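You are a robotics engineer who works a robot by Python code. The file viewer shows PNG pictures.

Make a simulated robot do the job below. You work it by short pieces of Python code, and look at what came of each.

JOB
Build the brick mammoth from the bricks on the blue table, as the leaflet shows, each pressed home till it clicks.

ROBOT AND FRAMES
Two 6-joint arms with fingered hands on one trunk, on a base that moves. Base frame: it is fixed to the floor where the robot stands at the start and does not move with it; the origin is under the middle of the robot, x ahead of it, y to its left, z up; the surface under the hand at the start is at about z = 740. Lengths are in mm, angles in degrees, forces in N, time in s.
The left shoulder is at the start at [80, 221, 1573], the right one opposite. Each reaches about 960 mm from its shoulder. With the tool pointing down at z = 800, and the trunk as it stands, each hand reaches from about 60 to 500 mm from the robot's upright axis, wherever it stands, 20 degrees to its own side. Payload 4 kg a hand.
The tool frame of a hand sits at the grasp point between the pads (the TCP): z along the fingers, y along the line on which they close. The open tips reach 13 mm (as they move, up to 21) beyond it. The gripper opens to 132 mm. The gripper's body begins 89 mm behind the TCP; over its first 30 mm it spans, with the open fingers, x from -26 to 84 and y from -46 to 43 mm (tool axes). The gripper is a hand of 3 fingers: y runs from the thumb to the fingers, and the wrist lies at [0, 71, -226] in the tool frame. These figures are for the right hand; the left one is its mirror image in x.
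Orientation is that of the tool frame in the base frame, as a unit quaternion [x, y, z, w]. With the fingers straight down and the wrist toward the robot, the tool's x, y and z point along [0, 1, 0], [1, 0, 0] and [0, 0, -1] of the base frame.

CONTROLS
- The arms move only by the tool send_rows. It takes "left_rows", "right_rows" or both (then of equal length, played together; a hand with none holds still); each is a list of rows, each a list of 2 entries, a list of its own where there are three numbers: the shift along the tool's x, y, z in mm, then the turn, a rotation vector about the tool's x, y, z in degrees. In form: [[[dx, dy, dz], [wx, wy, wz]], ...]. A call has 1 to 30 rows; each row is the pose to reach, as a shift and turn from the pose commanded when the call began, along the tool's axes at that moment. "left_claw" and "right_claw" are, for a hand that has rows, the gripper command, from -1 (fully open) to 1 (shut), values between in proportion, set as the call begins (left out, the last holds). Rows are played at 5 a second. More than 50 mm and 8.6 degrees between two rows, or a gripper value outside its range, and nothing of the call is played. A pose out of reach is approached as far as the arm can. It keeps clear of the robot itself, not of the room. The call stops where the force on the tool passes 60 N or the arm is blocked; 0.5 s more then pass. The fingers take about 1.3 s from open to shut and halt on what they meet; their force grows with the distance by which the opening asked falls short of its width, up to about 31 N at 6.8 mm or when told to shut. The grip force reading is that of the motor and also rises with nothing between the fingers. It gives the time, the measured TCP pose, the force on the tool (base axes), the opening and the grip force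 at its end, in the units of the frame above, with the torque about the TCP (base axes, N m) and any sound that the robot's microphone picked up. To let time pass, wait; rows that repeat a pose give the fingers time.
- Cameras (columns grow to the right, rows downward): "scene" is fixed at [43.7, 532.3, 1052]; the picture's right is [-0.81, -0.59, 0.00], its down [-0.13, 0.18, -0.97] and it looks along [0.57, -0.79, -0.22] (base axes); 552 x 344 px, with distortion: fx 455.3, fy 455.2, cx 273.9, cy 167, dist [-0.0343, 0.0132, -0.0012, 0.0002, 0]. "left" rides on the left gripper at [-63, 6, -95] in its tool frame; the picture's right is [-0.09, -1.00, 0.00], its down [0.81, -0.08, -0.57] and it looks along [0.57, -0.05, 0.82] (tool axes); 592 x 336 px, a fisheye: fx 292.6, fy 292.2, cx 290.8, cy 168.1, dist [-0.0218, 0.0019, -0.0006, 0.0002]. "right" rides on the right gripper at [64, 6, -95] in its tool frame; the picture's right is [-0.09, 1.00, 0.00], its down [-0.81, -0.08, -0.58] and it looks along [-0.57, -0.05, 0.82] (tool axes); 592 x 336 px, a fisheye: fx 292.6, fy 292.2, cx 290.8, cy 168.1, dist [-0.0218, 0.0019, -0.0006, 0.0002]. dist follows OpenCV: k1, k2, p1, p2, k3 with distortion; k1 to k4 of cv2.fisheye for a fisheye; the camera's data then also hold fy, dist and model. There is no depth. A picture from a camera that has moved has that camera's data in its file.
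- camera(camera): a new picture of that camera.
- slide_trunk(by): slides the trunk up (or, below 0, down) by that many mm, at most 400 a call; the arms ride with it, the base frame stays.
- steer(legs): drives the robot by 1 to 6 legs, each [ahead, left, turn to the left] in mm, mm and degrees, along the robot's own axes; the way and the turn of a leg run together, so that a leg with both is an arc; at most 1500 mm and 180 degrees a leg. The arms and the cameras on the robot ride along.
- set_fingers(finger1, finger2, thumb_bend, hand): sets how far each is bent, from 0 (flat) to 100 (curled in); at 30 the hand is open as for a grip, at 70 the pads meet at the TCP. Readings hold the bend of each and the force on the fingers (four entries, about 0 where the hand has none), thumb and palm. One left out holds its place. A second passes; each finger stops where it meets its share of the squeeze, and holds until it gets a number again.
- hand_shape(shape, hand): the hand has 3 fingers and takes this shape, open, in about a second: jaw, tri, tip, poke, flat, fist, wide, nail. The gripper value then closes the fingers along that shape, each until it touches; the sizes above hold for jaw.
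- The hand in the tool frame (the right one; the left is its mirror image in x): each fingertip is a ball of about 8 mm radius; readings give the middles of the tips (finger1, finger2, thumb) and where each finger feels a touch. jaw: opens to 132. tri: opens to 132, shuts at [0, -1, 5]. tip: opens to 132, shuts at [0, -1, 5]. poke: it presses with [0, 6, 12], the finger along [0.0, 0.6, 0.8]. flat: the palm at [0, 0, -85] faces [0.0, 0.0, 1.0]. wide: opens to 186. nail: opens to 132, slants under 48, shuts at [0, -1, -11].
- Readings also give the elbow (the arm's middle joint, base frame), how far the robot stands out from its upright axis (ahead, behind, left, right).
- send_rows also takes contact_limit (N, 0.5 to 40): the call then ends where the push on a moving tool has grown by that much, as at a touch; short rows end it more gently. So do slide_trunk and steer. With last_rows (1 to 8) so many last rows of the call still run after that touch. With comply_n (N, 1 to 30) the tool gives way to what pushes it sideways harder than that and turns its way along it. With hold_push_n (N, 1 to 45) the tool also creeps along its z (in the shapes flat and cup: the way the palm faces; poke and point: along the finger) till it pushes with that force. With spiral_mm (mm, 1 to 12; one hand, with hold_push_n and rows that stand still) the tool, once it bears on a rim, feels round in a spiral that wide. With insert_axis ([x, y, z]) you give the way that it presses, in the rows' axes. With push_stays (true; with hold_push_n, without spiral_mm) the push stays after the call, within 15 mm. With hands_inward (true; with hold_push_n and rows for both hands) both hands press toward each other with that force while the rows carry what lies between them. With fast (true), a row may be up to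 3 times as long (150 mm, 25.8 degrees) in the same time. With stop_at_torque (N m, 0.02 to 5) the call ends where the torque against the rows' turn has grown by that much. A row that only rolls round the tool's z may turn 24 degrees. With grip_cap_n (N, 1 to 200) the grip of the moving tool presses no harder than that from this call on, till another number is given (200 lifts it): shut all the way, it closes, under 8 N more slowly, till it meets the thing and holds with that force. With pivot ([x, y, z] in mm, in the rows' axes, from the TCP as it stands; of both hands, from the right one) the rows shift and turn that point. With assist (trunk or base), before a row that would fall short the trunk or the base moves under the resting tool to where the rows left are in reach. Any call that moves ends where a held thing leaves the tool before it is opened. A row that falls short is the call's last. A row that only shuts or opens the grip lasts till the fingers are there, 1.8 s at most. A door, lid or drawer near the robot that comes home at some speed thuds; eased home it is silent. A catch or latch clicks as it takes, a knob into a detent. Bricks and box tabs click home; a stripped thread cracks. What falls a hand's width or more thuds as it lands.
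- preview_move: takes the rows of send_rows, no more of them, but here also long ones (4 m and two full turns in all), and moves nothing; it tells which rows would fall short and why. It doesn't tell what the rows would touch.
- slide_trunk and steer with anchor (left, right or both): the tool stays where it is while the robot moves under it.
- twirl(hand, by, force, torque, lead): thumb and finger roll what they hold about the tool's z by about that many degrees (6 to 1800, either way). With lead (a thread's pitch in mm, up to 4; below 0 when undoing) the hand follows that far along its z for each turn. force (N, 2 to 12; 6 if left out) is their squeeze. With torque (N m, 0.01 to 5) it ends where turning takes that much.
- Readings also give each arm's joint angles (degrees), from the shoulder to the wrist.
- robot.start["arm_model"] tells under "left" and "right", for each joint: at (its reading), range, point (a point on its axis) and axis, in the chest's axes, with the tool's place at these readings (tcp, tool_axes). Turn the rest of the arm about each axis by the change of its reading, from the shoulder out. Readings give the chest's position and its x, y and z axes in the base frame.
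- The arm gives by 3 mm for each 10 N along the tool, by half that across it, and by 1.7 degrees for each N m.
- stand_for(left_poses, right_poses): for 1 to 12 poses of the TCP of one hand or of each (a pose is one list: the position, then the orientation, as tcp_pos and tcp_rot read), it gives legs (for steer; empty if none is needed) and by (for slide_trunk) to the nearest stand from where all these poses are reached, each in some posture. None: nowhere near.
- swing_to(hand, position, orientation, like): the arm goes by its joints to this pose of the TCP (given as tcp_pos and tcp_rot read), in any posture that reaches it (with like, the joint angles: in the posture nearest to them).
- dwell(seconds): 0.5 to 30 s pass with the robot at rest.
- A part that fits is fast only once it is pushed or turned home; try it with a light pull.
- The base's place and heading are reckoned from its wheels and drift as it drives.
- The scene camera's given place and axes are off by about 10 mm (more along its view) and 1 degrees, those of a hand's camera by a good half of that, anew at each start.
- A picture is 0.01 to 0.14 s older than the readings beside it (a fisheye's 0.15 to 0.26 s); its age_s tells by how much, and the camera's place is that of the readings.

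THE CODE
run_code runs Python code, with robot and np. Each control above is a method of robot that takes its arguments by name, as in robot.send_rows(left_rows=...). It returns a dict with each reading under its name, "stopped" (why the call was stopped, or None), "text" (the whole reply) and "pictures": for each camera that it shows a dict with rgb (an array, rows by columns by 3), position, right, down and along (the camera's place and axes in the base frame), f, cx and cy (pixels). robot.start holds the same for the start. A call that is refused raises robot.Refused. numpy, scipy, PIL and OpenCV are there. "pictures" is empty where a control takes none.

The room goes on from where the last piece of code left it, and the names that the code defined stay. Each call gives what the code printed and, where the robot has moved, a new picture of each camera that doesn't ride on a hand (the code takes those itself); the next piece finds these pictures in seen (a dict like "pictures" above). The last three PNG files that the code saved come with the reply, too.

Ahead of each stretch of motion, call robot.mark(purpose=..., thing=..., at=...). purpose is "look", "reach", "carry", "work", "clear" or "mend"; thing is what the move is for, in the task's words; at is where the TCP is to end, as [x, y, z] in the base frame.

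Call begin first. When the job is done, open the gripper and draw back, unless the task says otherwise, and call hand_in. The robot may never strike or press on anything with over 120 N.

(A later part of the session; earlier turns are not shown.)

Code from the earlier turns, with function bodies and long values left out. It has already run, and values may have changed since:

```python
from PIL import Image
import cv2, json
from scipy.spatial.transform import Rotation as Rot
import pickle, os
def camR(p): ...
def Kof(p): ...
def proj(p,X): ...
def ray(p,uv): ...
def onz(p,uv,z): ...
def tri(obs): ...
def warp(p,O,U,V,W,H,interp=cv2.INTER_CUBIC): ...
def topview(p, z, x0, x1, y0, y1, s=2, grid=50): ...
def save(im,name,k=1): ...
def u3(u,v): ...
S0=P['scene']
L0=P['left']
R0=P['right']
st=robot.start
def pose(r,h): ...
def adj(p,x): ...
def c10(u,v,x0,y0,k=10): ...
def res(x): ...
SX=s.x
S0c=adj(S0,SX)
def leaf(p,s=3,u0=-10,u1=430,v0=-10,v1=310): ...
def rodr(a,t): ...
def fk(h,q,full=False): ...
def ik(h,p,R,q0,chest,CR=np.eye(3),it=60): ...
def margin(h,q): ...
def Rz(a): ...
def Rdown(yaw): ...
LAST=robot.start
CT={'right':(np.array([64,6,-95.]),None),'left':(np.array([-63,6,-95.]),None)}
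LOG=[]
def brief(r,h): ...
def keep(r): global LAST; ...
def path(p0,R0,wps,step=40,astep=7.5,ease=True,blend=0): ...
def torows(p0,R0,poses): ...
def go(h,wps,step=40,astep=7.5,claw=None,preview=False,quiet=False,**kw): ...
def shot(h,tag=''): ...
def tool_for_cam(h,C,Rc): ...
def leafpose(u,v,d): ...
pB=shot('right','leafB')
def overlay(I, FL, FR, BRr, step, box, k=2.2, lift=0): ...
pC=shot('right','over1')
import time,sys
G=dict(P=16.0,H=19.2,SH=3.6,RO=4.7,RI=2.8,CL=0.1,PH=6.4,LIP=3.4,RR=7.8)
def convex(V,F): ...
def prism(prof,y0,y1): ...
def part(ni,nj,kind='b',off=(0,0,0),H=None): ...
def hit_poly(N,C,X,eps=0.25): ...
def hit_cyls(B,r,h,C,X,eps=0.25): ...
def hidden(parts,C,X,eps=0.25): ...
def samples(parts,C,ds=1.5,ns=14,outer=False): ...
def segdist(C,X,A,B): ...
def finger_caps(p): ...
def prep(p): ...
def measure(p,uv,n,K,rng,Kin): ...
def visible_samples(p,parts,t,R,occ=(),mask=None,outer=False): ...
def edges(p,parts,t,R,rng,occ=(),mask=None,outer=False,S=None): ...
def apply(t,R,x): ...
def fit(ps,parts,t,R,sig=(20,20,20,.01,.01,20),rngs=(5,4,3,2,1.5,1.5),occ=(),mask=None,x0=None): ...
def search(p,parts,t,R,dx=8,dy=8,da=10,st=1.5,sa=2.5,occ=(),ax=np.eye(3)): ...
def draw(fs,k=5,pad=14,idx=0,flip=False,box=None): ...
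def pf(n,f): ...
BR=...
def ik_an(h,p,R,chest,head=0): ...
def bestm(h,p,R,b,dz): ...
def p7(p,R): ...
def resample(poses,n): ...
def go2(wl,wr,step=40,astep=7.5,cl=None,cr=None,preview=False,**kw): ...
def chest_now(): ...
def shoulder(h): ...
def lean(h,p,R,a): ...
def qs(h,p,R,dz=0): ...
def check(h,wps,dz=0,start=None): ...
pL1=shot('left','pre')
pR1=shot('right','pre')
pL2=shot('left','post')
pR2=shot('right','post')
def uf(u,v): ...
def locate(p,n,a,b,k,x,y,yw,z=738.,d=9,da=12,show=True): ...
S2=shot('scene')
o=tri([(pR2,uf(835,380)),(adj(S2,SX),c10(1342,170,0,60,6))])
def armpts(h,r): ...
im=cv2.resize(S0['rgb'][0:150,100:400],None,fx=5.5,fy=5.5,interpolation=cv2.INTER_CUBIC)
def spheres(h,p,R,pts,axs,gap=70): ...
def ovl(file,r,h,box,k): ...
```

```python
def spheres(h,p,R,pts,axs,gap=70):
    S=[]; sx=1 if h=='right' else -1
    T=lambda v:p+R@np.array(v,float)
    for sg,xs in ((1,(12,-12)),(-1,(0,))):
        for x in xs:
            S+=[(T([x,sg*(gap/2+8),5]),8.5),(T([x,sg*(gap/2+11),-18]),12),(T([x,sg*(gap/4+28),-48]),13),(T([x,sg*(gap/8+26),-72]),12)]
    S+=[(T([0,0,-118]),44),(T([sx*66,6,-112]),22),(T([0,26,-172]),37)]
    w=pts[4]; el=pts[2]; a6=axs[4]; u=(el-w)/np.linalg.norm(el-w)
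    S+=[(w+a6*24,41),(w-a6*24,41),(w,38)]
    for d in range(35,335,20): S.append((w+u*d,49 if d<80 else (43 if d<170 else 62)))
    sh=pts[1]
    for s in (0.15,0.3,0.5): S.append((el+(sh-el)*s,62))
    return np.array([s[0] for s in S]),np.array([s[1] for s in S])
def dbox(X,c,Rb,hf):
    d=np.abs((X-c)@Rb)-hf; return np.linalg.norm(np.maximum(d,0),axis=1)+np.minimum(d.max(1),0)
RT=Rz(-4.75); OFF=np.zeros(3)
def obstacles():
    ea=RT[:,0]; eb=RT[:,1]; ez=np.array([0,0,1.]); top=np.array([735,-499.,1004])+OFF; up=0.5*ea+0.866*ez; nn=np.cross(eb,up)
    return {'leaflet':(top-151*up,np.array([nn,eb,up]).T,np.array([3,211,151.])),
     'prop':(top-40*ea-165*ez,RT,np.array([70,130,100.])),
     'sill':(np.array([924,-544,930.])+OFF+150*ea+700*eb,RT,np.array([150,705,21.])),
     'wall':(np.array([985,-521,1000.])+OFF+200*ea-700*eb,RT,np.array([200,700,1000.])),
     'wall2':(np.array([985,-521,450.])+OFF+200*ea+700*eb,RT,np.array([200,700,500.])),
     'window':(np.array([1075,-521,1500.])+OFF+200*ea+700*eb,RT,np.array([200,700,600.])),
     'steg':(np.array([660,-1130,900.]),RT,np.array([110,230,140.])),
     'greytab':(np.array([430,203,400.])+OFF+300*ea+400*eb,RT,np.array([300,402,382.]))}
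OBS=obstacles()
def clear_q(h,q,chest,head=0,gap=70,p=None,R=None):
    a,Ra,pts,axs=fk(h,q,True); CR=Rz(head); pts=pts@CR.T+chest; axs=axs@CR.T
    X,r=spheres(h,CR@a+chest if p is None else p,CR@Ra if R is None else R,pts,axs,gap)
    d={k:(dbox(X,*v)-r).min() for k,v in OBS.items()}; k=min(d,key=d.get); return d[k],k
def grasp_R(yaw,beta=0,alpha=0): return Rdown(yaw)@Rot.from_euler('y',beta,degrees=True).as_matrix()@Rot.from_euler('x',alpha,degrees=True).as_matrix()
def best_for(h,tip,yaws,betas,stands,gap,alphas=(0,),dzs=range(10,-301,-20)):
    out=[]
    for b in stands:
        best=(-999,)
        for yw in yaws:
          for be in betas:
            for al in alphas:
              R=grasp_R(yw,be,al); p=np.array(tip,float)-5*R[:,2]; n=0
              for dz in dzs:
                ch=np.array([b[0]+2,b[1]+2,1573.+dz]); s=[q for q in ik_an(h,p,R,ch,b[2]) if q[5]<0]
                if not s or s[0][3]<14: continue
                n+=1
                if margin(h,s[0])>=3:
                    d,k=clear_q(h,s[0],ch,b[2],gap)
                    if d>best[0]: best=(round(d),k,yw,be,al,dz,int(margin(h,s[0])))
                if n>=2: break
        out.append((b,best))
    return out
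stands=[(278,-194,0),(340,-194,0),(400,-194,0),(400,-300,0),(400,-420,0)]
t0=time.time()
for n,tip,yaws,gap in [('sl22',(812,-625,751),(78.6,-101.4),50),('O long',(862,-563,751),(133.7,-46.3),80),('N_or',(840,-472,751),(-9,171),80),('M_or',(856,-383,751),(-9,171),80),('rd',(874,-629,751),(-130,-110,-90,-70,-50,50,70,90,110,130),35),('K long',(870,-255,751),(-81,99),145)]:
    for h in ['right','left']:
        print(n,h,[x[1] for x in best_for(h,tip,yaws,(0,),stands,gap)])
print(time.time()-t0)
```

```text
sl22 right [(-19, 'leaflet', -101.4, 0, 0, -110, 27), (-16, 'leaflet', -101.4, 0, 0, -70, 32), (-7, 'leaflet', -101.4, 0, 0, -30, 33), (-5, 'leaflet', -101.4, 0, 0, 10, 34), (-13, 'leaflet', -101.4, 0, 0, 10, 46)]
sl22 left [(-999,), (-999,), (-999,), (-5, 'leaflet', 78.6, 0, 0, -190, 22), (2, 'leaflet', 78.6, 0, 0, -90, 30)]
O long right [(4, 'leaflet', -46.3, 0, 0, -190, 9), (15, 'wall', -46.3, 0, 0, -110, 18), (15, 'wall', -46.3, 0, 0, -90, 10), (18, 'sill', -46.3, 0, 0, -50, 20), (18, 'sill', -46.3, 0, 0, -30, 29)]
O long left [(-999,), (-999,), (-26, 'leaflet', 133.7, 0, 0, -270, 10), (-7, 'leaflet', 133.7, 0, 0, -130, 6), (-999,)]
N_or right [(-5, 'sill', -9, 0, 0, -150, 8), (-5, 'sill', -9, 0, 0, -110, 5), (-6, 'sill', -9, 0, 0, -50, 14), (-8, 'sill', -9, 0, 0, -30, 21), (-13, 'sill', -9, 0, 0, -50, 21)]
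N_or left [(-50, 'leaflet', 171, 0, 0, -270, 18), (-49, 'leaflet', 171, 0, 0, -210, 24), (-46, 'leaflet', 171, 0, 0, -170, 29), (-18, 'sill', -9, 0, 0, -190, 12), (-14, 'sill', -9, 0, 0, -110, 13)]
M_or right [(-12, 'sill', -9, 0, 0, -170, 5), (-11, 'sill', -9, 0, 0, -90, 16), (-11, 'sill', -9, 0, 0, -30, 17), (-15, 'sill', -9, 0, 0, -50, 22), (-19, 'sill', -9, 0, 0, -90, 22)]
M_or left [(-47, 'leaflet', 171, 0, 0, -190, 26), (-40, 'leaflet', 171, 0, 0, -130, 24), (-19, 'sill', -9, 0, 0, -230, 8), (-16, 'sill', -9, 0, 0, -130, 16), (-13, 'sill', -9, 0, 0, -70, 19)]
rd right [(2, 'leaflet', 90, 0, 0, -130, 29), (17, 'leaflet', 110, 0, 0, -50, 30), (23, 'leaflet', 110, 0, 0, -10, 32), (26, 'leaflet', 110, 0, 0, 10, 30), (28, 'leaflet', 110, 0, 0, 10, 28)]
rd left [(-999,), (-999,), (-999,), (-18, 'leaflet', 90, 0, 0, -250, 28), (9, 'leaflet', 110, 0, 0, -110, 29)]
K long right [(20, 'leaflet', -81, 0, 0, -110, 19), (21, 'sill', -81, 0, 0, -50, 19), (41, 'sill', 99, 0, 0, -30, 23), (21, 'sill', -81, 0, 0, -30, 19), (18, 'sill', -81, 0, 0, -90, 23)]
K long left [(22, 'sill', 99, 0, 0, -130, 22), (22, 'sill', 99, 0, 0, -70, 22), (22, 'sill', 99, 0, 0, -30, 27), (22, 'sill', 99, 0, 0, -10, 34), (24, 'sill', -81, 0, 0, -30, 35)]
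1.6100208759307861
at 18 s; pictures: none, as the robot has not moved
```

```python
t0=time.time()
stands=[(278,-194,0),(340,-194,0),(390,-194,0),(390,-330,0)]
def table(n,h,tip,yaws,gap,betas,alphas=(0,)):
    print('==',n,h)
    for b in stands:
        print(' ',b,' | '.join(f"{be}:{(lambda x:(x[0],x[1][:2],x[2],x[4],x[5]) if len(x)>1 else 'x')(best_for(h,tip,yaws,(be,),[b],gap,alphas)[0][1])}" for be in betas))
table('sl22','right',(812,-625,751),(78.6,),50,(-20,-10,0,10,20))
table('sl22','right',(812,-625,751),(-101.4,),50,(-20,-10,0,10,20))
table('sl22 skew','right',(812,-625,751),(-81,-86,58,63),55,(-10,0,10))
table('N_or','right',(840,-472,751),(-9,),80,(-45,-30,-15,0,15,30,45))
table('N_or skew','right',(840,-472,751),(-29,-24,6,11),85,(-15,0,15))
table('M_or','right',(856,-383,751),(-9,),80,(-45,-30,-15,0,15,30,45))
table('M_or skew','right',(856,-383,751),(-29,-24,6,11),85,(-15,0,15))
table('M_or','left',(856,-383,751),(171,),80,(-60,-45,-30,30,45,60))
table('N_or','left',(840,-472,751),(171,),80,(-60,-45,-30,30,45,60))
print(time.time()-t0)
```

```text
== sl22 right
  (278, -194, 0) -20:(-51, 'le', 78.6, 0, -50) | -10:(-49, 'pr', 78.6, 0, -70) | 0:(-30, 'pr', 78.6, 0, -90) | 10:(-9, 'pr', 78.6, 0, -130) | 20:(-19, 'si', 78.6, 0, -170)
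  (340, -194, 0) -20:(-51, 'le', 78.6, 0, 10) | -10:(-49, 'pr', 78.6, 0, -30) | 0:(-30, 'pr', 78.6, 0, -50) | 10:(-8, 'pr', 78.6, 0, -70) | 20:(-18, 'si', 78.6, 0, -110)
  (390, -194, 0) -20:(-52, 'le', 78.6, 0, -10) | -10:(-49, 'pr', 78.6, 0, -10) | 0:(-30, 'pr', 78.6, 0, -10) | 10:(-8, 'pr', 78.6, 0, -30) | 20:(-18, 'si', 78.6, 0, -70)
  (390, -330, 0) -20:(-50, 'le', 78.6, 0, -10) | -10:(-48, 'pr', 78.6, 0, 10) | 0:(-30, 'pr', 78.6, 0, -10) | 10:(-9, 'pr', 78.6, 0, -30) | 20:(-13, 'si', 78.6, 0, -50)
== sl22 right
  (278, -194, 0) -20:(-11, 'le', -101.4, 0, -210) | -10:(5, 'le', -101.4, 0, -150) | 0:(-19, 'le', -101.4, 0, -110) | 10:(-38, 'le', -101.4, 0, -70) | 20:(-40, 'le', -101.4, 0, -70)
  (340, -194, 0) -20:(-5, 'le', -101.4, 0, -150) | -10:(21, 'le', -101.4, 0, -90) | 0:(-16, 'le', -101.4, 0, -70) | 10:(-34, 'le', -101.4, 0, -30) | 20:(-41, 'le', -101.4, 0, -30)
  (390, -194, 0) -20:(6, 'le', -101.4, 0, -110) | -10:(13, 'le', -101.4, 0, -70) | 0:(-6, 'le', -101.4, 0, -30) | 10:(-33, 'le', -101.4, 0, -10) | 20:(-43, 'le', -101.4, 0, -10)
  (390, -330, 0) -20:(21, 'le', -101.4, 0, -50) | -10:(23, 'le', -101.4, 0, -10) | 0:(-7, 'le', -101.4, 0, 10) | 10:(-38, 'le', -101.4, 0, 10) | 20:(-38, 'le', -101.4, 0, -10)
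== sl22 skew right
  (278, -194, 0) -10:(1, 'le', -81, 0, -170) | 0:(0, 'le', -81, 0, -130) | 10:(-2, 'le', 58, 0, -150)
  (340, -194, 0) -10:(13, 'le', -81, 0, -110) | 0:(13, 'le', -81, 0, -70) | 10:(-2, 'pr', 58, 0, -90)
  (390, -194, 0) -10:(25, 'le', -81, 0, -70) | 0:(10, 'le', -81, 0, -50) | 10:(-2, 'pr', 58, 0, -70)
  (390, -330, 0) -10:(34, 'pr', -86, 0, -10) | 0:(13, 'pr', -81, 0, 10) | 10:(-2, 'pr', 58, 0, -30)
== N_or right
  (278, -194, 0) -45:x | -30:(-34, 'si', -9, 0, -190) | -15:(-15, 'si', -9, 0, -170) | 0:(-5, 'si', -9, 0, -150) | 15:(-9, 'si', -9, 0, -150) | 30:x | 45:x
  (340, -194, 0) -45:x | -30:(-35, 'si', -9, 0, -130) | -15:(-14, 'si', -9, 0, -90) | 0:(-5, 'si', -9, 0, -110) | 15:(-10, 'si', -9, 0, -110) | 30:(-13, 'le', -9, 0, -130) | 45:x
  (390, -194, 0) -45:(-44, 'si', -9, 0, -130) | -30:(-35, 'si', -9, 0, -90) | -15:(-14, 'si', -9, 0, -50) | 0:(-6, 'si', -9, 0, -50) | 15:(-10, 'si', -9, 0, -70) | 30:(-7, 'si', -9, 0, -90) | 45:(-22, 'le', -9, 0, -130)
  (390, -330, 0) -45:x | -30:(-41, 'si', -9, 0, -110) | -15:(-19, 'si', -9, 0, -70) | 0:(-9, 'si', -9, 0, -30) | 15:(-6, 'si', -9, 0, -50) | 30:(-4, 'si', -9, 0, -70) | 45:(-15, 'le', -9, 0, -90)
== N_or skew right
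  (278, -194, 0) -15:(2, 'si', 11, 0, -130) | 0:(-2, 'le', -29, 0, -150) | 15:(4, 'si', -24, 0, -130)
  (340, -194, 0) -15:(2, 'si', 11, 0, -70) | 0:(-1, 'si', -29, 0, -70) | 15:(9, 'si', -29, 0, -70)
  (390, -194, 0) -15:(2, 'si', 11, 0, -50) | 0:(-1, 'si', -29, 0, -50) | 15:(9, 'si', -29, 0, -50)
  (390, -330, 0) -15:(-4, 'si', 11, 0, -70) | 0:(-6, 'si', -29, 0, -30) | 15:(9, 'pr', -29, 0, -10)
== M_or right
  (278, -194, 0) -45:x | -30:x | -15:(-18, 'si', -9, 0, -190) | 0:(-12, 'si', -9, 0, -170) | 15:(-17, 'si', -9, 0, -170) | 30:x | 45:x
  (340, -194, 0) -45:x | -30:(-39, 'si', -9, 0, -150) | -15:(-18, 'si', -9, 0, -110) | 0:(-11, 'si', -9, 0, -90) | 15:(-16, 'si', -9, 0, -90) | 30:(-26, 'si', -9, 0, -130) | 45:(-29, 'si', -9, 0, -150)
  (390, -194, 0) -45:x | -30:(-40, 'si', -9, 0, -110) | -15:(-19, 'si', -9, 0, -90) | 0:(-11, 'si', -9, 0, -50) | 15:(-15, 'si', -9, 0, -50) | 30:(-27, 'si', -9, 0, -90) | 45:(-29, 'si', -9, 0, -110)
  (390, -330, 0) -45:x | -30:x | -15:(-23, 'si', -9, 0, -110) | 0:(-16, 'si', -9, 0, -70) | 15:(-20, 'si', -9, 0, -50) | 30:(-21, 'si', -9, 0, -90) | 45:(-27, 'si', -9, 0, -90)
== M_or skew right
  (278, -194, 0) -15:(-10, 'le', 11, 0, -170) | 0:(-8, 'si', 11, 0, -170) | 15:(1, 'le', -29, 0, -130)
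  (340, -194, 0) -15:(-7, 'si', 11, 0, -110) | 0:(-8, 'si', 11, 0, -110) | 15:(6, 'si', -29, 0, -70)
  (390, -194, 0) -15:(-8, 'si', 11, 0, -70) | 0:(-8, 'si', 11, 0, -70) | 15:(6, 'si', -29, 0, -50)
  (390, -330, 0) -15:(-13, 'si', 11, 0, -90) | 0:(-13, 'si', 11, 0, -90) | 15:(5, 'si', -29, 0, -30)
== M_or left
  (278, -194, 0) -60:x | -45:x | -30:x | 30:(12, 'le', 171, 0, -170) | 45:(20, 'pr', 171, 0, -170) | 60:(22, 'pr', 171, 0, -230)
  (340, -194, 0) -60:x | -45:x | -30:(-48, 'pr', 171, 0, -290) | 30:(13, 'le', 171, 0, -110) | 45:(20, 'pr', 171, 0, -110) | 60:(22, 'pr', 171, 0, -170)
  (390, -194, 0) -60:x | -45:x | -30:(-47, 'pr', 171, 0, -230) | 30:(15, 'le', 171, 0, -90) | 45:(20, 'pr', 171, 0, -90) | 60:(22, 'pr', 171, 0, -150)
  (390, -330, 0) -60:(-84, 'pr', 171, 0, -250) | -45:(-57, 'pr', 171, 0, -170) | -30:(-49, 'le', 171, 0, -110) | 30:(2, 'le', 171, 0, -30) | 45:(20, 'pr', 171, 0, -50) | 60:(22, 'pr', 171, 0, -90)
== N_or left
  (278, -194, 0) -60:x | -45:x | -30:x | 30:(-50, 'le', 171, 0, -190) | 45:(-16, 'le', 171, 0, -230) | 60:(11, 'pr', 171, 0, -230)
  (340, -194, 0) -60:x | -45:x | -30:x | 30:(-50, 'le', 171, 0, -170) | 45:(-14, 'le', 171, 0, -170) | 60:(11, 'pr', 171, 0, -190)
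  (390, -194, 0) -60:x | -45:x | -30:x | 30:(-48, 'le', 171, 0, -130) | 45:(-9, 'le', 171, 0, -150) | 60:(11, 'pr', 171, 0, -150)
  (390, -330, 0) -60:x | -45:(-58, 'pr', 171, 0, -250) | -30:(-48, 'le', 171, 0, -170) | 30:(-47, 'le', 171, 0, -30) | 45:(-29, 'le', 171, 0, -70) | 60:(11, 'pr', 171, 0, -110)
2.3667900562286377
at 18 s; pictures: none, as the robot has not moved
```

```python
def claw_for(gap): return float(np.clip(1-gap/66.,-1,1))
def full_check(h,wps,gap=90,dz=0,start=None):
    poses=path(*(start or pose(LAST,h)),wps); c,hd=chest_now(); out=[]
    for p,R in poses:
        q=qs(h,p,R,dz)
        if q is None: out.append('x'); continue
        d,k=clear_q(h,q,c+[0,0,dz],hd,gap); out.append(f"{int(margin(h,q))}/{int(d)}{k[:2]}")
    print(h,' '.join(out),'| last q',None if q is None else q.round())
W=[([640,-500,1085],Rdown(98)),([540,-465,960],Rdown(112)),([482,-445,835],Rdown(125.6))]
full_check('right',W)
r=go('right',W,preview=True)
if 'every row' in r['text']:
    robot.mark(purpose='reach',thing='dark grey 2x4 brick',at=[482,-445,757])
    go('right',W,claw=claw_for(86))
    p=shot('right','hovG'); pG=p
    f=locate(p,'G_grey',2,4,'b',482,-445,35.6)
    print(LAST['right_fingertips'],LAST['right_bend'])
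    save(p['rgb'],'a.png',3); save(draw(f,6),'b.png')
```

```text
right 9/91le 10/83le 11/82le 12/94le 16/100le 19/86pr 21/63pr 23/52pr 26/58pr 29/65pr 28/78pr 28/91pr 28/93le | last q [-15. -38.   0. 100. -46. -56. -86.]
13 every row is in reach
right fingertips at the last pose, as now bent (base frame): [[429.0, -391.0, 830.0], [448.0, -377.0, 830.0], [525.0, -506.0, 831.0]]
t=21.0 right pos=[ 482.3 -445.3  835. ] yaw=125.5 z=[0.007, -0.002, -1.0] F=[-0.2, 0.5, 0.4] M=[0.02, -0.01, -0.04] gap=84.4 grip=0.0 q=[-18.3, -38.2, 0.0, 100.1, -46.7, -58.2, -82.6] stop=None
G_grey: t=[ 484.   -448.16  735.36] yaw=35.94 dx=[ 1.   -0.16 -2.64  0.    0.    0.34] sd=[0.19 0.16 0.59 0.01 0.01 0.34] med=0.33 inl=0.35 n=304
[[11.7, 50.8, 4.8], [-11.7, 51.4, 5.0], [0.4, -52.2, 3.9]] [44.0, 44.0, 44.0]
at 21 s; pictures: scene, a.png, b.png
```

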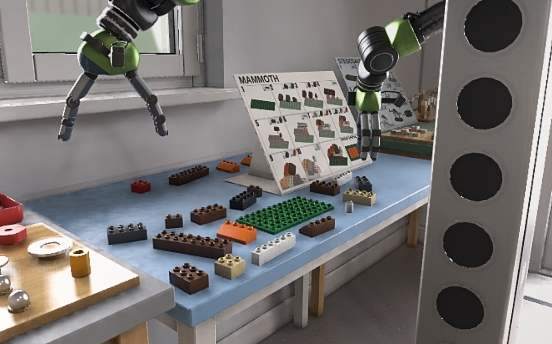

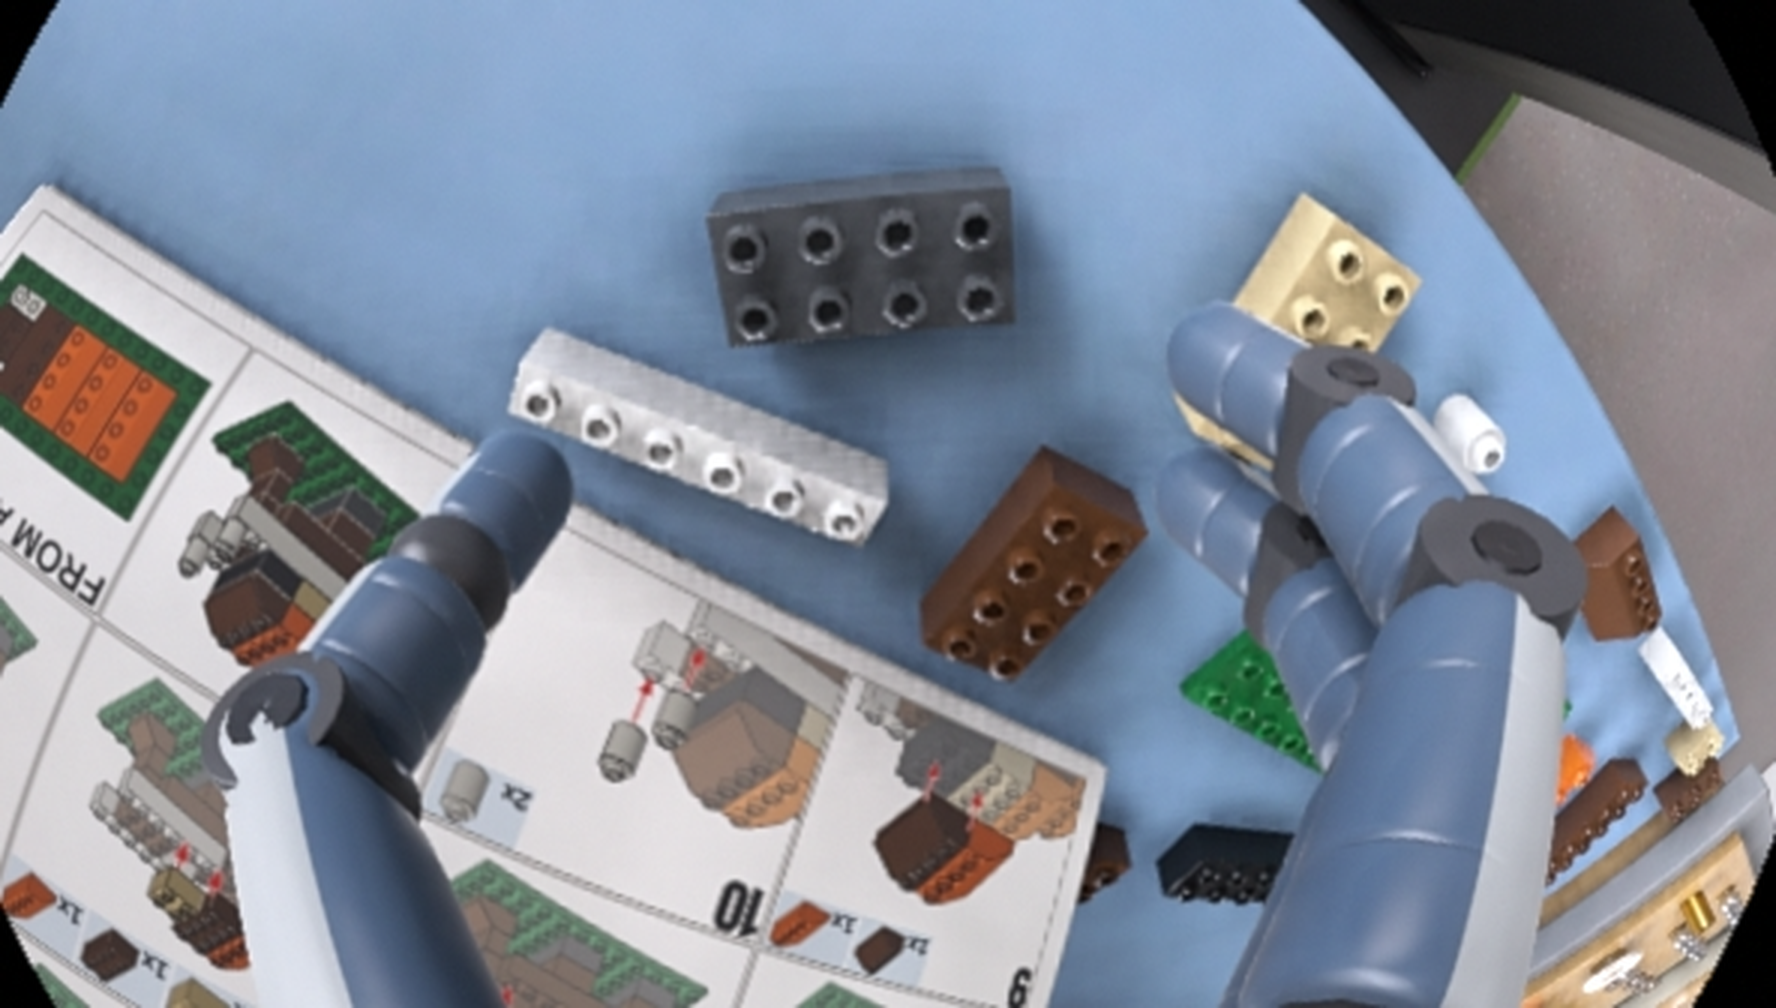

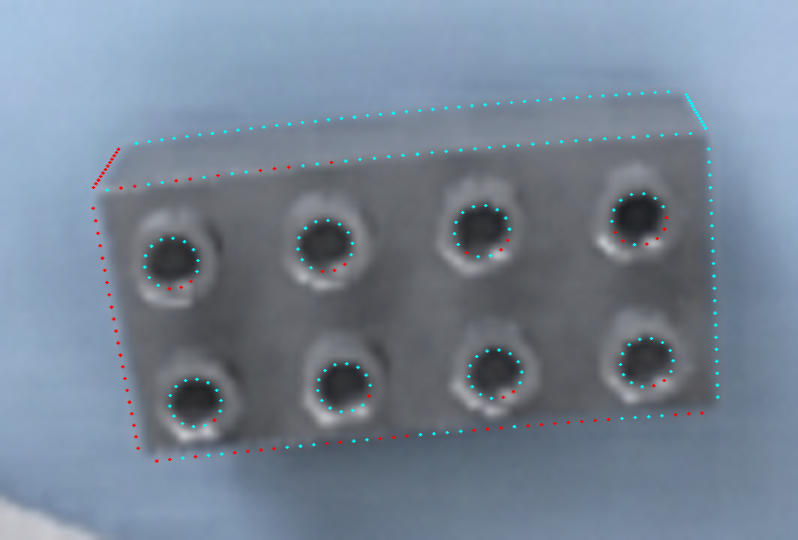

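```python
src2=r'''
CAL={'left':np.zeros(6),'right':np.zeros(6)}
def cal(p,x=None):
    """picture with the calibrated camera place"""
    if 'raw' not in p: p['raw']={k:p[k] for k in ('position','right','down','along')}
    q=dict(p); q.update(p['raw']); q=adj(q,CAL[p['h']] if x is None else x); return q
def setcal(p):
    q=cal(p)
    for k in ('position','right','down','along'): p[k]=q[k]
    return p
def tip_edges(p,rad=8.2,rng=5,which=(0,1,2)):
    tp,R=p['tcp']; out=[]
    for k in which:
        t=p['tips'][k]; c=tp+R@t; v=c-p['position']; D=np.linalg.norm(v); v/=D
        sg=1 if k<2 else -1; ax=R@np.array([0,-sg*0.35,1.]); e1=ax-v*(ax@v); e1/=np.linalg.norm(e1); e2=np.cross(v,e1)
        if e2@(R@[0,-sg,0])<0: e2=-e2
        a=np.radians(np.linspace(-35,85,16)); d=np.cos(a)[:,None]*e1+np.sin(a)[:,None]*e2
        uv=proj(p,c+rad*d); n=proj(p,c+(rad+.1)*d)-uv; n/=np.linalg.norm(n,axis=1)[:,None]
        dd,m=measure(p,uv,n,np.zeros(len(a),int),rng,np.ones(len(a))); out.append((c,d,uv+dd[:,None]*n,n,np.clip((m-2)/6,0,1)))
    return [np.concatenate([np.broadcast_to(o[i],o[1].shape) if i==0 else o[i] for o in out]) for i in range(5)]
def dgeo(X,T,K,pt,isplate):
    V=pt['poly']['V'] if pt['poly'] is not None else None; D=np.zeros((len(X),3,6)); stud=K==2
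    if V is not None:
        a,b,h=V.max(0); D[:,0,0]=-np.sign(X[:,0])*(np.abs(X[:,0])>a-.01)*~stud; D[:,1,0]=-np.sign(X[:,1])*(np.abs(X[:,1])>b-.01)*~stud
        D[:,2,4 if isplate else 1]=np.minimum(X[:,2]/h,1)
    D[:,2,2]=stud; D[:,:,3]=np.cross(T,[0,0,1.])*stud[:,None]; D[:,:2,5]=X[:,:2]/16
    return D
def bundle(obs,objs,tips,groups=1,psig=(0.4,0.08),geo_sig=(.3,.5,.5,.4,.5,.05),rng=2,z0=739.,verbose=True):
    """obs: (picture, name, fit); objs: name->(parts,x,y,yaw)"""
    names=list(objs); pics=[]
    for p in [o[0] for o in obs]+list(tips):
        if not any(p is q for q in pics): pics.append(p)
    pi=lambda p:[i for i,q in enumerate(pics) if q is p][0]
    n0=12+6+2; n1=n0+3*len(names); n2=n1+3*groups; N=n2+6*len(pics)
    x=np.zeros(N); x[:6]=CAL['left']; x[6:12]=CAL['right']
    sig=np.r_[[4,4,4,.5,.5,.5]*2,geo_sig,3,.4,[50,50,50]*len(names),[1e-3]*3,[8,8,.7]*(groups-1),([psig[0]]*3+[psig[1]]*3)*len(pics)]
    D=[dgeo(f['E'][0][0],None,None,None,None) if 0 else None for p,n,f in obs]
    data=[]
    for p,n,f in obs:
        S=visible_samples(f['ps'][0],objs[n][0],f['t'],f['R']); X,uv,nn,w,K=edges(f['ps'][0],objs[n][0],f['t'],f['R'],rng,S=S)
        data.append((pi(p),names.index(n),X,uv,nn,w*min(1,250/len(X))**.5,dgeo(X,S[1],K,objs[n][0][0],n=='plate')))
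    td=[(pi(p),)+tuple(tip_edges(cal(p))) for p in tips]
    def camx(x,i,noise=True):
        p=pics[i]; q=cal(p,x[:6] if p['h']=='left' else x[6:12])
        return adj(q,x[n2+6*i:n2+6*i+6]) if noise else q
    def rr(x,only=None):
        C={}; r=[]
        for i,k,X,uv,nn,w,Dg in data:
            if i not in C: C[i]=camx(x,i)
            o=objs[names[k]]; e=x[n0+3*k:n0+3*k+3]; W=(X+Dg@x[12:18])@Rz(o[3]+e[2]).T+[o[1]+e[0],o[2]+e[1],z0+x[18]]
            g=x[n1+3*pics[i].get('grp',0):][:3]; W=(W-[520,-180,0])@Rz(g[2]).T+[520+g[0],-180+g[1],0]
            r.append(((proj(C[i],W)-uv)*nn).sum(1))
        for i,c,d,uv,nn,w in td: r.append(((proj(camx(x,i,False),c+(8.2+x[19])*d)-uv)*nn).sum(1))
        return np.concatenate(r)
    w0=np.concatenate([d[5] for d in data]+[t[5]*0.3 for t in td])
    for it,c in enumerate((8,3,1.2,0.7,0.6,0.6)):
        r=rr(x); w=w0/(1+(r/c)**2)/1.2**2
        if it in (0,2): J=np.stack([(rr(x+1e-3*np.eye(N)[k])-r)/1e-3 for k in range(N)],1)
        A=J.T@(J*w[:,None])+np.diag(1/sig**2); x=x-np.linalg.solve(A,J.T@(w*r)+x/sig**2)
    r=rr(x); sd=np.sqrt(np.diag(np.linalg.inv(A)))
    if verbose:
        print('left',x[:6],sd[:6]);print('right',x[6:12],sd[6:12]);print('geo CL,H,SH,RI,PH,P',x[12:18],sd[12:18]);print('table',z0+x[18],sd[18],'tip r',8.2+x[19],'med',np.median(np.abs(r[w0>.1])))
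        print('groups',x[n1:n2]); 
        for i,p in enumerate(pics): print('  ',p['h'],p['tag'],x[n2+6*i:n2+6*i+6])
        k=sum(len(d[2]) for d in data); print('tips med',[round(float(np.median(np.abs(a))),2) for a in np.array_split(r[k:],max(1,len(td)))])
    return dict(left=x[:6],right=x[6:12],geo=x[12:18],z=z0+x[18],grp=x[n1:n2].reshape(-1,3),obj={n:np.array(objs[n][1:])+x[n0+3*k:n0+3*k+3] for k,n in enumerate(names)})
'''
open('vis2.py','w').write(src2); exec(src2)
DEF={n:v[:3] for n,v in BR.items()}; DEF.update(L_br12=(1,2,'b'),M_or=(2,4,'s-'),N_or=(2,4,'s-'),O_br24=(2,4,'b'),P_rd=(1,1,'r'),sl22=(2,2,'s+'))
MAP={'A_br24':(629.3,-69.2,-9),'black':(630,-174,11.8),'B_br12':(653,-242,89),'C_or':(526,-30,-88),'sl24':(431.4,-143.9,-10),'D_wh':(434,-15.9,88.6),'tan22':(448,78,.8),'br23':(470,140,-7.5),'E_br28':(549,55,16.3),'F_rd':(432.3,-273,0),'tan24':(444.5,-344,96.3),'G_grey':(482.5,-444.5,35.7),'H_wh':(543.5,-456,-85.2),'I_br24':(539.6,-361.6,91),'J_grey':(676,88,-31.6),'K_br28':(870,-254,-81),'L_br12':(654,-2,-39),'M_or':(855.6,-383.5,-99),'N_or':(839.6,-472.4,-99.3),'O_br24':(862.5,-563.3,43.7),'P_rd':(873.6,-629.5,0),'sl22':(811.6,-625.3,-11.4),'plate':(520.9,-179.8,-95)}
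def parts_of(n): return [part(12,6,H=G['PH'])] if n=='plate' else [part(*DEF[n])]
for p in (pL2,pR2,pG): p['grp']=1
def observe(p,names,d=8,z=None,minin=0.33,off=(0,0)):
    out=[]; q=cal(p); prep(p); q['f32']=p['f32']
    for n in names:
        x,y,yw=MAP[n]; pt=parts_of(n); t=np.array([x+off[0],y+off[1],z or ZT])
        X,T,K=visible_samples(q,pt,t,Rz(yw))
        if len(X)<60: continue
        t,R=search(q,pt,t,Rz(yw),d,d,0,1,3); f=fit(q,pt,t,R,sig=(10,10,3,.3,.3,1),rngs=(3,2,1.5,1.5))
        if f['inl']>minin: out.append((p,n,f))
        print(p['h'],p['tag'],n,f['t'],round(f['yaw'],1),round(f['inl'],2),f['n'])
    return out
ZT=738.
save(pL1['rgb'][::-1,::-1],'a.png',2); save(pR1['rgb'][::-1,::-1],'b.png',2)
OB=observe(pC,['plate','A_br24','black','B_br12','C_or','sl24','D_wh','tan22','br23','E_br28','tan24','G_grey','H_wh','I_br24'])
OB+=observe(R0,['G_grey','H_wh'])+observe(pB,['black','B_br12'])+observe(pG,['G_grey','H_wh','I_br24'],z=736)+observe(pR2,['K_br28','M_or','N_or'])
OB+=observe(pR1,['plate','G_grey','H_wh','I_br24','tan24','black'])
OB+=observe(L0,['J_grey','E_br28','tan22','br23'],z=740)+observe(pL2,['J_grey','L_br12','A_br24','K_br28'],z=740,off=(-1,-8))+observe(pL1,['J_grey','E_br28','tan22','br23','D_wh','C_or'],z=740,d=12)
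```

```text
right over1 plate [ 520.98 -179.76  736.97] -95.0 0.54 1523
right over1 A_br24 [630.19 -68.89 736.13] -9.0 0.46 337
right over1 black [ 630.31 -174.59  736.82] 11.9 0.48 337
right over1 B_br12 [ 652.59 -242.46  737.69] 89.0 0.52 155
right over1 C_or [526.15 -29.82 737.19] -88.1 0.48 252
right over1 sl24 [ 431.43 -143.88  737.49] -10.0 0.7 187
right over1 D_wh [434.03 -16.13 739.06] 88.6 0.64 339
right over1 tan22 [447.74  77.49 737.82] 0.9 0.55 215
right over1 br23 [469.13 139.35 737.56] -7.5 0.66 231
right over1 E_br28 [548.59  54.39 737.51] 16.5 0.58 296
right over1 tan24 [ 444.62 -344.42  736.55] 96.3 0.56 304
right over1 G_grey [ 484.5  -446.51  735.06] 35.7 0.44 330
right over1 H_wh [ 545.42 -457.41  735.94] -85.1 0.56 333
right over1 I_br24 [ 540.41 -362.97  734.63] 91.0 0.66 181
right start G_grey [ 481.12 -444.26  734.57] 35.7 0.55 304
right start H_wh [ 542.95 -455.74  736.74] -85.3 0.74 264
right leafB black [ 631.57 -171.08  736.71] 11.7 0.6 333
right leafB B_br12 [ 655.   -240.06  736.55] 89.0 0.43 157
right hovG G_grey [ 484.52 -447.66  732.98] 35.9 0.47 304
right hovG H_wh [ 546.05 -459.42  733.64] -85.1 0.67 311
right hovG I_br24 [ 540.41 -362.59  732.53] 91.0 0.58 337
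right post K_br28 [ 869.59 -254.9   737.97] -80.8 0.48 578
right post M_or [ 855.41 -383.66  738.5 ] -99.0 0.45 317
right post N_or [ 839.63 -472.44  738.  ] -99.3 0.47 317
right pre plate [ 518.9  -178.39  736.91] -95.2 0.31 1105
right pre G_grey [ 481.79 -444.38  736.51] 35.5 0.38 282
right pre H_wh [ 543.43 -456.9   736.73] -85.3 0.48 339
right pre I_br24 [ 538.01 -361.45  734.64] 90.3 0.48 337
right pre black [ 629.59 -172.9   734.1 ] 11.9 0.47 337
left start J_grey [677.61  89.33 740.7 ] -31.7 0.51 337
left start E_br28 [552.19  56.   741.87] 16.2 0.67 545
left start tan22 [450.81  79.75 739.38] 0.8 0.52 218
left start br23 [472.8  141.04 739.38] -7.5 0.64 276
left post J_grey [673.54  79.86 739.59] -31.5 0.61 304
left post L_br12 [653.36 -10.74 738.55] -39.0 0.69 157
left post A_br24 [628.75 -78.52 739.43] -9.0 0.57 216
left post K_br28 [ 872.82 -266.16  739.02] -81.2 0.55 204
left pre J_grey [676.13  80.58 739.9 ] -31.1 0.46 284
left pre E_br28 [551.79  46.86 739.65] 16.6 0.52 550
left pre tan22 [450.57  70.34 740.29] 0.8 0.59 190
left pre br23 [472.66 131.05 738.84] -7.4 0.56 276
left pre C_or [529.52 -38.91 739.37] -88.1 0.49 201
at 21 s; pictures: a.png, b.png
```

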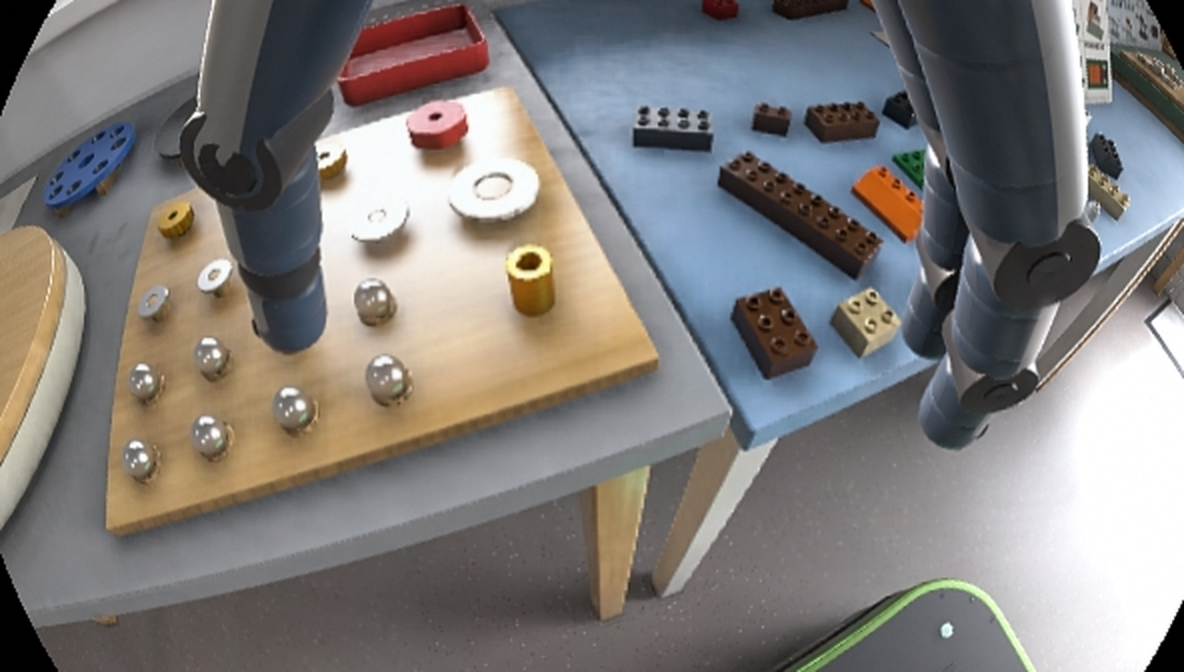

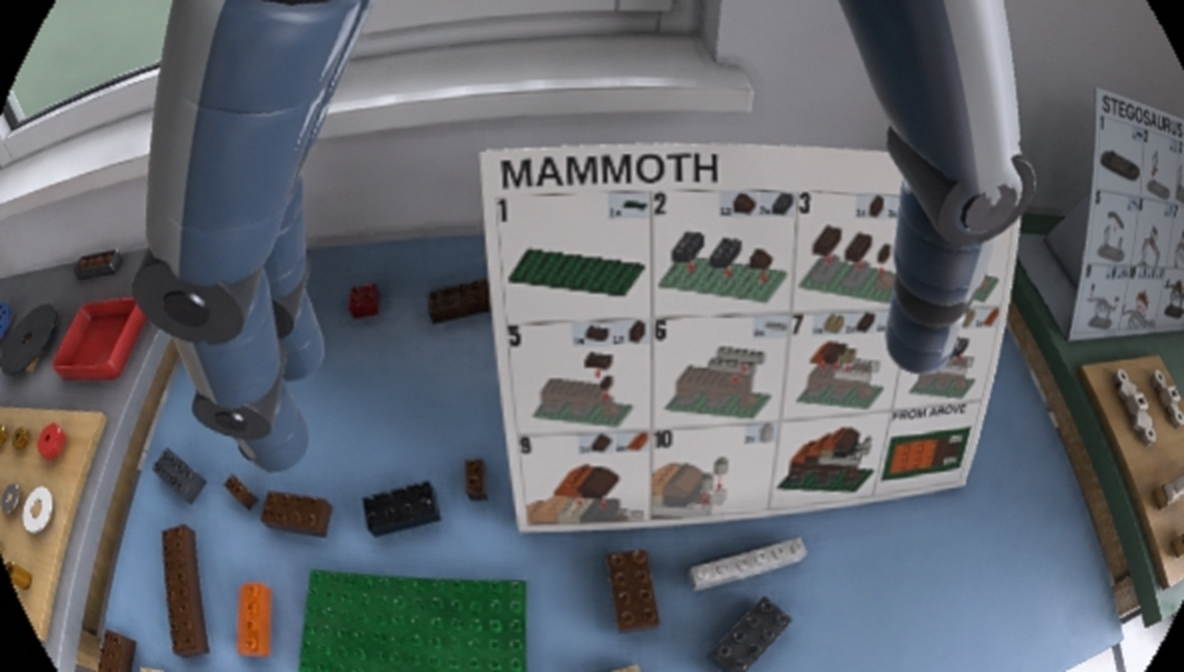

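```python
def run_bundle(OB,tips,groups=2,**kw):
    ns=sorted({o[1] for o in OB}); objs={n:(parts_of(n),*MAP[n]) for n in ns}
    return bundle(OB,objs,tips,groups=groups,**kw)
t0=time.time(); Bn=run_bundle(OB,[pG,pR2,pL2,L0]); print(time.time()-t0)
for n,v in Bn['obj'].items(): print(n,v)
```

```text
left [ 1.7  -4.34  0.6  -0.26  0.31  0.07] [0.65 0.65 0.68 0.1  0.11 0.1 ]
right [ 2.27  0.3  -2.74 -0.3  -0.44  0.04] [0.33 0.42 0.62 0.09 0.08 0.07]
geo CL,H,SH,RI,PH,P [ 0.19 -0.42  0.75 -0.29 -0.09 -0.04] [0.04 0.13 0.11 0.04 0.31 0.02]
table 740.2108477717338 0.6807285803458581 tip r 8.058744551345757 med 0.2213228631606587
groups [-0.    0.   -0.   -0.   -3.05  0.18]
   right over1 [ 0.4  -0.24  0.49  0.03  0.01  0.06]
   right start [ 0.31  0.14  0.19 -0.04  0.06  0.01]
   right leafB [-0.62 -0.43  0.09  0.05 -0.09 -0.1 ]
   right hovG [ 0.01  0.9  -1.   -0.11 -0.02  0.04]
   right post [-0.11 -0.19  0.08  0.05 -0.04 -0.05]
   right pre [ 0.3  -0.01  0.07 -0.    0.1   0.05]
   left start [ 0.03  0.    0.25 -0.02 -0.01  0.01]
   left post [ 0.    0.05 -0.09 -0.01  0.02 -0.05]
   left pre [-0.09 -0.18 -0.16  0.03 -0.01  0.05]
tips med [2.1, 1.04, 5.78, 5.81]
5.275605916976929
A_br24 [629.13 -69.53  -9.07]
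B_br12 [ 652.63 -242.45   89.31]
C_or [526.41 -30.09 -88.4 ]
D_wh [434.98 -15.23  88.42]
E_br28 [549.09  53.75  16.35]
G_grey [ 482.37 -444.17   35.41]
H_wh [ 543.7  -456.27  -85.58]
I_br24 [ 538.27 -360.93   90.56]
J_grey [673.36  86.58 -31.48]
K_br28 [ 870.59 -255.52  -81.  ]
L_br12 [653.29  -2.28 -39.15]
M_or [ 856.1  -383.44  -99.62]
N_or [ 839.57 -472.13  -99.8 ]
black [ 629.88 -174.49   11.61]
br23 [470.39 137.53  -7.53]
plate [ 520.44 -179.12  -95.37]
sl24 [ 431.65 -142.79  -10.23]
tan22 [448.99  76.73   0.8 ]
tan24 [ 443.54 -342.79   95.75]
at 21 s; pictures: none, as the robot has not moved
```

```python
CAL['left']=Bn['left'];CAL['right']=Bn['right']; ZT=740.
G.update(CL=0.3,H=19.0,SH=4.2,RI=2.55)
for n,v in Bn['obj'].items(): MAP[n]=tuple(v)
def tipview(p,k=7):
    q=cal(p); ims=[]; tp,R=p['tcp']
    for t in p['tips']:
        c=tp+R@t; u=proj(q,c); x0,y0=(u-30).astype(int); im=cv2.resize(p['rgb'][y0:y0+60,x0:x0+60],None,fx=k,fy=k,interpolation=cv2.INTER_CUBIC)
        v=c-q['position']; v/=np.linalg.norm(v); e1=np.cross(v,[0.3,0.2,1]); e1/=np.linalg.norm(e1); e2=np.cross(v,e1)
        for a in np.linspace(0,6.28,40):
            w=(proj(q,c+8*(np.cos(a)*e1+np.sin(a)*e2))-[x0,y0]+.5)*k; cv2.circle(im,(int(w[0]),int(w[1])),1,(255,255,0),-1)
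        ims.append(im)
    return np.hstack(ims)
save(np.vstack([tipview(pG),tipview(pR2),tipview(pL2)]),'a.png')
```

```text
at 21 s; pictures: a.png
```

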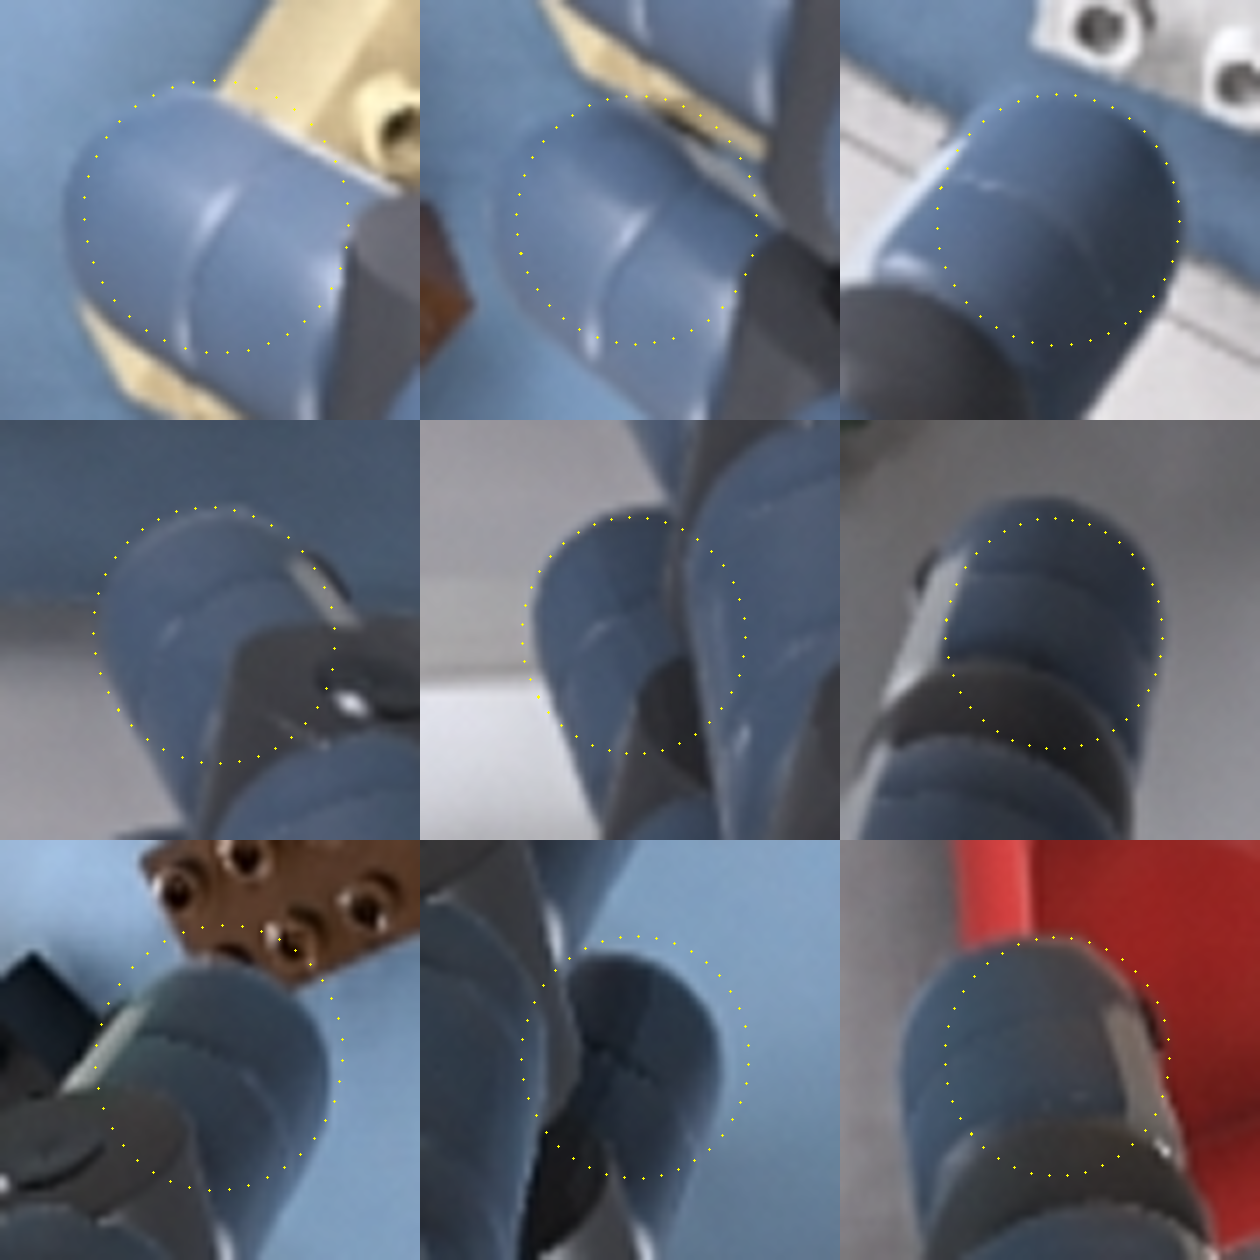

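```python
_shot=shot
GRP=1
def shot(h,tag=''):
    p=_shot(h,tag)
    if h!='scene': p['grp']=GRP; setcal(p)
    return p
def see(p,n,d=7,da=6,z=None,guess=None,occ=(),zs=0.7):
    x,y,yw=guess or MAP[n]; pt=parts_of(n); rd=DEF.get(n,(0,0,'b'))[2]=='r'
    t,R=search(p,pt,np.array([x,y,z or ZT]),Rz(yw),d,d,0 if rd else da,1,2,occ=occ)
    f=fit(p,pt,t,R,sig=(20,20,zs,.2,.2,.01 if rd else 20),rngs=(3,2,1.5,1.5),occ=occ); pf(n,f); return f
setcal(pG); f=see(pG,'G_grey')
T=np.array([f['t'][0],f['t'][1],759.]); Rg=Rdown(f['yaw']+90)
robot.mark(purpose='reach',thing='dark grey 2x4 brick',at=T.tolist())
go('right',[(T,Rg)],step=30)
p=shot('right','preG'); f2=see(p,'G_grey',guess=(*f['t'][:2],f['yaw']),d=3,da=2,zs=2)
tp,R=p['tcp']; print('brick in tool',R.T@(f2['t']-tp),LAST['right_fingertips'])
save(p['rgb'],'a.png',3); save(draw(f2,6),'b.png')
```

```text
G_grey: t=[ 482.82 -447.69  738.75] yaw=35.88 dx=[ 0.45  0.48 -1.25  0.03 -0.01  0.47] sd=[0.19 0.16 0.49 0.2  0.2  0.34] med=0.46 inl=0.35 n=302
t=22.3 right pos=[ 482.9 -445.3  759.4] yaw=126.0 z=[-0.006, 0.0, -1.0] F=[0.2, 0.1, 0.0] M=[0.03, -0.02, 0.0] gap=84.4 grip=0.0 q=[-16.7, -30.5, 0.0, 81.4, -52.3, -49.9, -74.5] stop=None
G_grey: t=[ 483.18 -447.01  736.4 ] yaw=35.68 dx=[ 1.37  1.68 -3.6  -0.03  0.01 -0.2 ] sd=[0.15 0.1  0.25 0.19 0.18 0.23] med=0.36 inl=0.40 n=302
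brick in tool [ 0.66 -1.63 22.99] [[11.7, 50.8, 4.8], [-11.7, 51.4, 5.0], [0.4, -52.2, 3.9]]
at 22 s; pictures: scene, a.png, b.png
```

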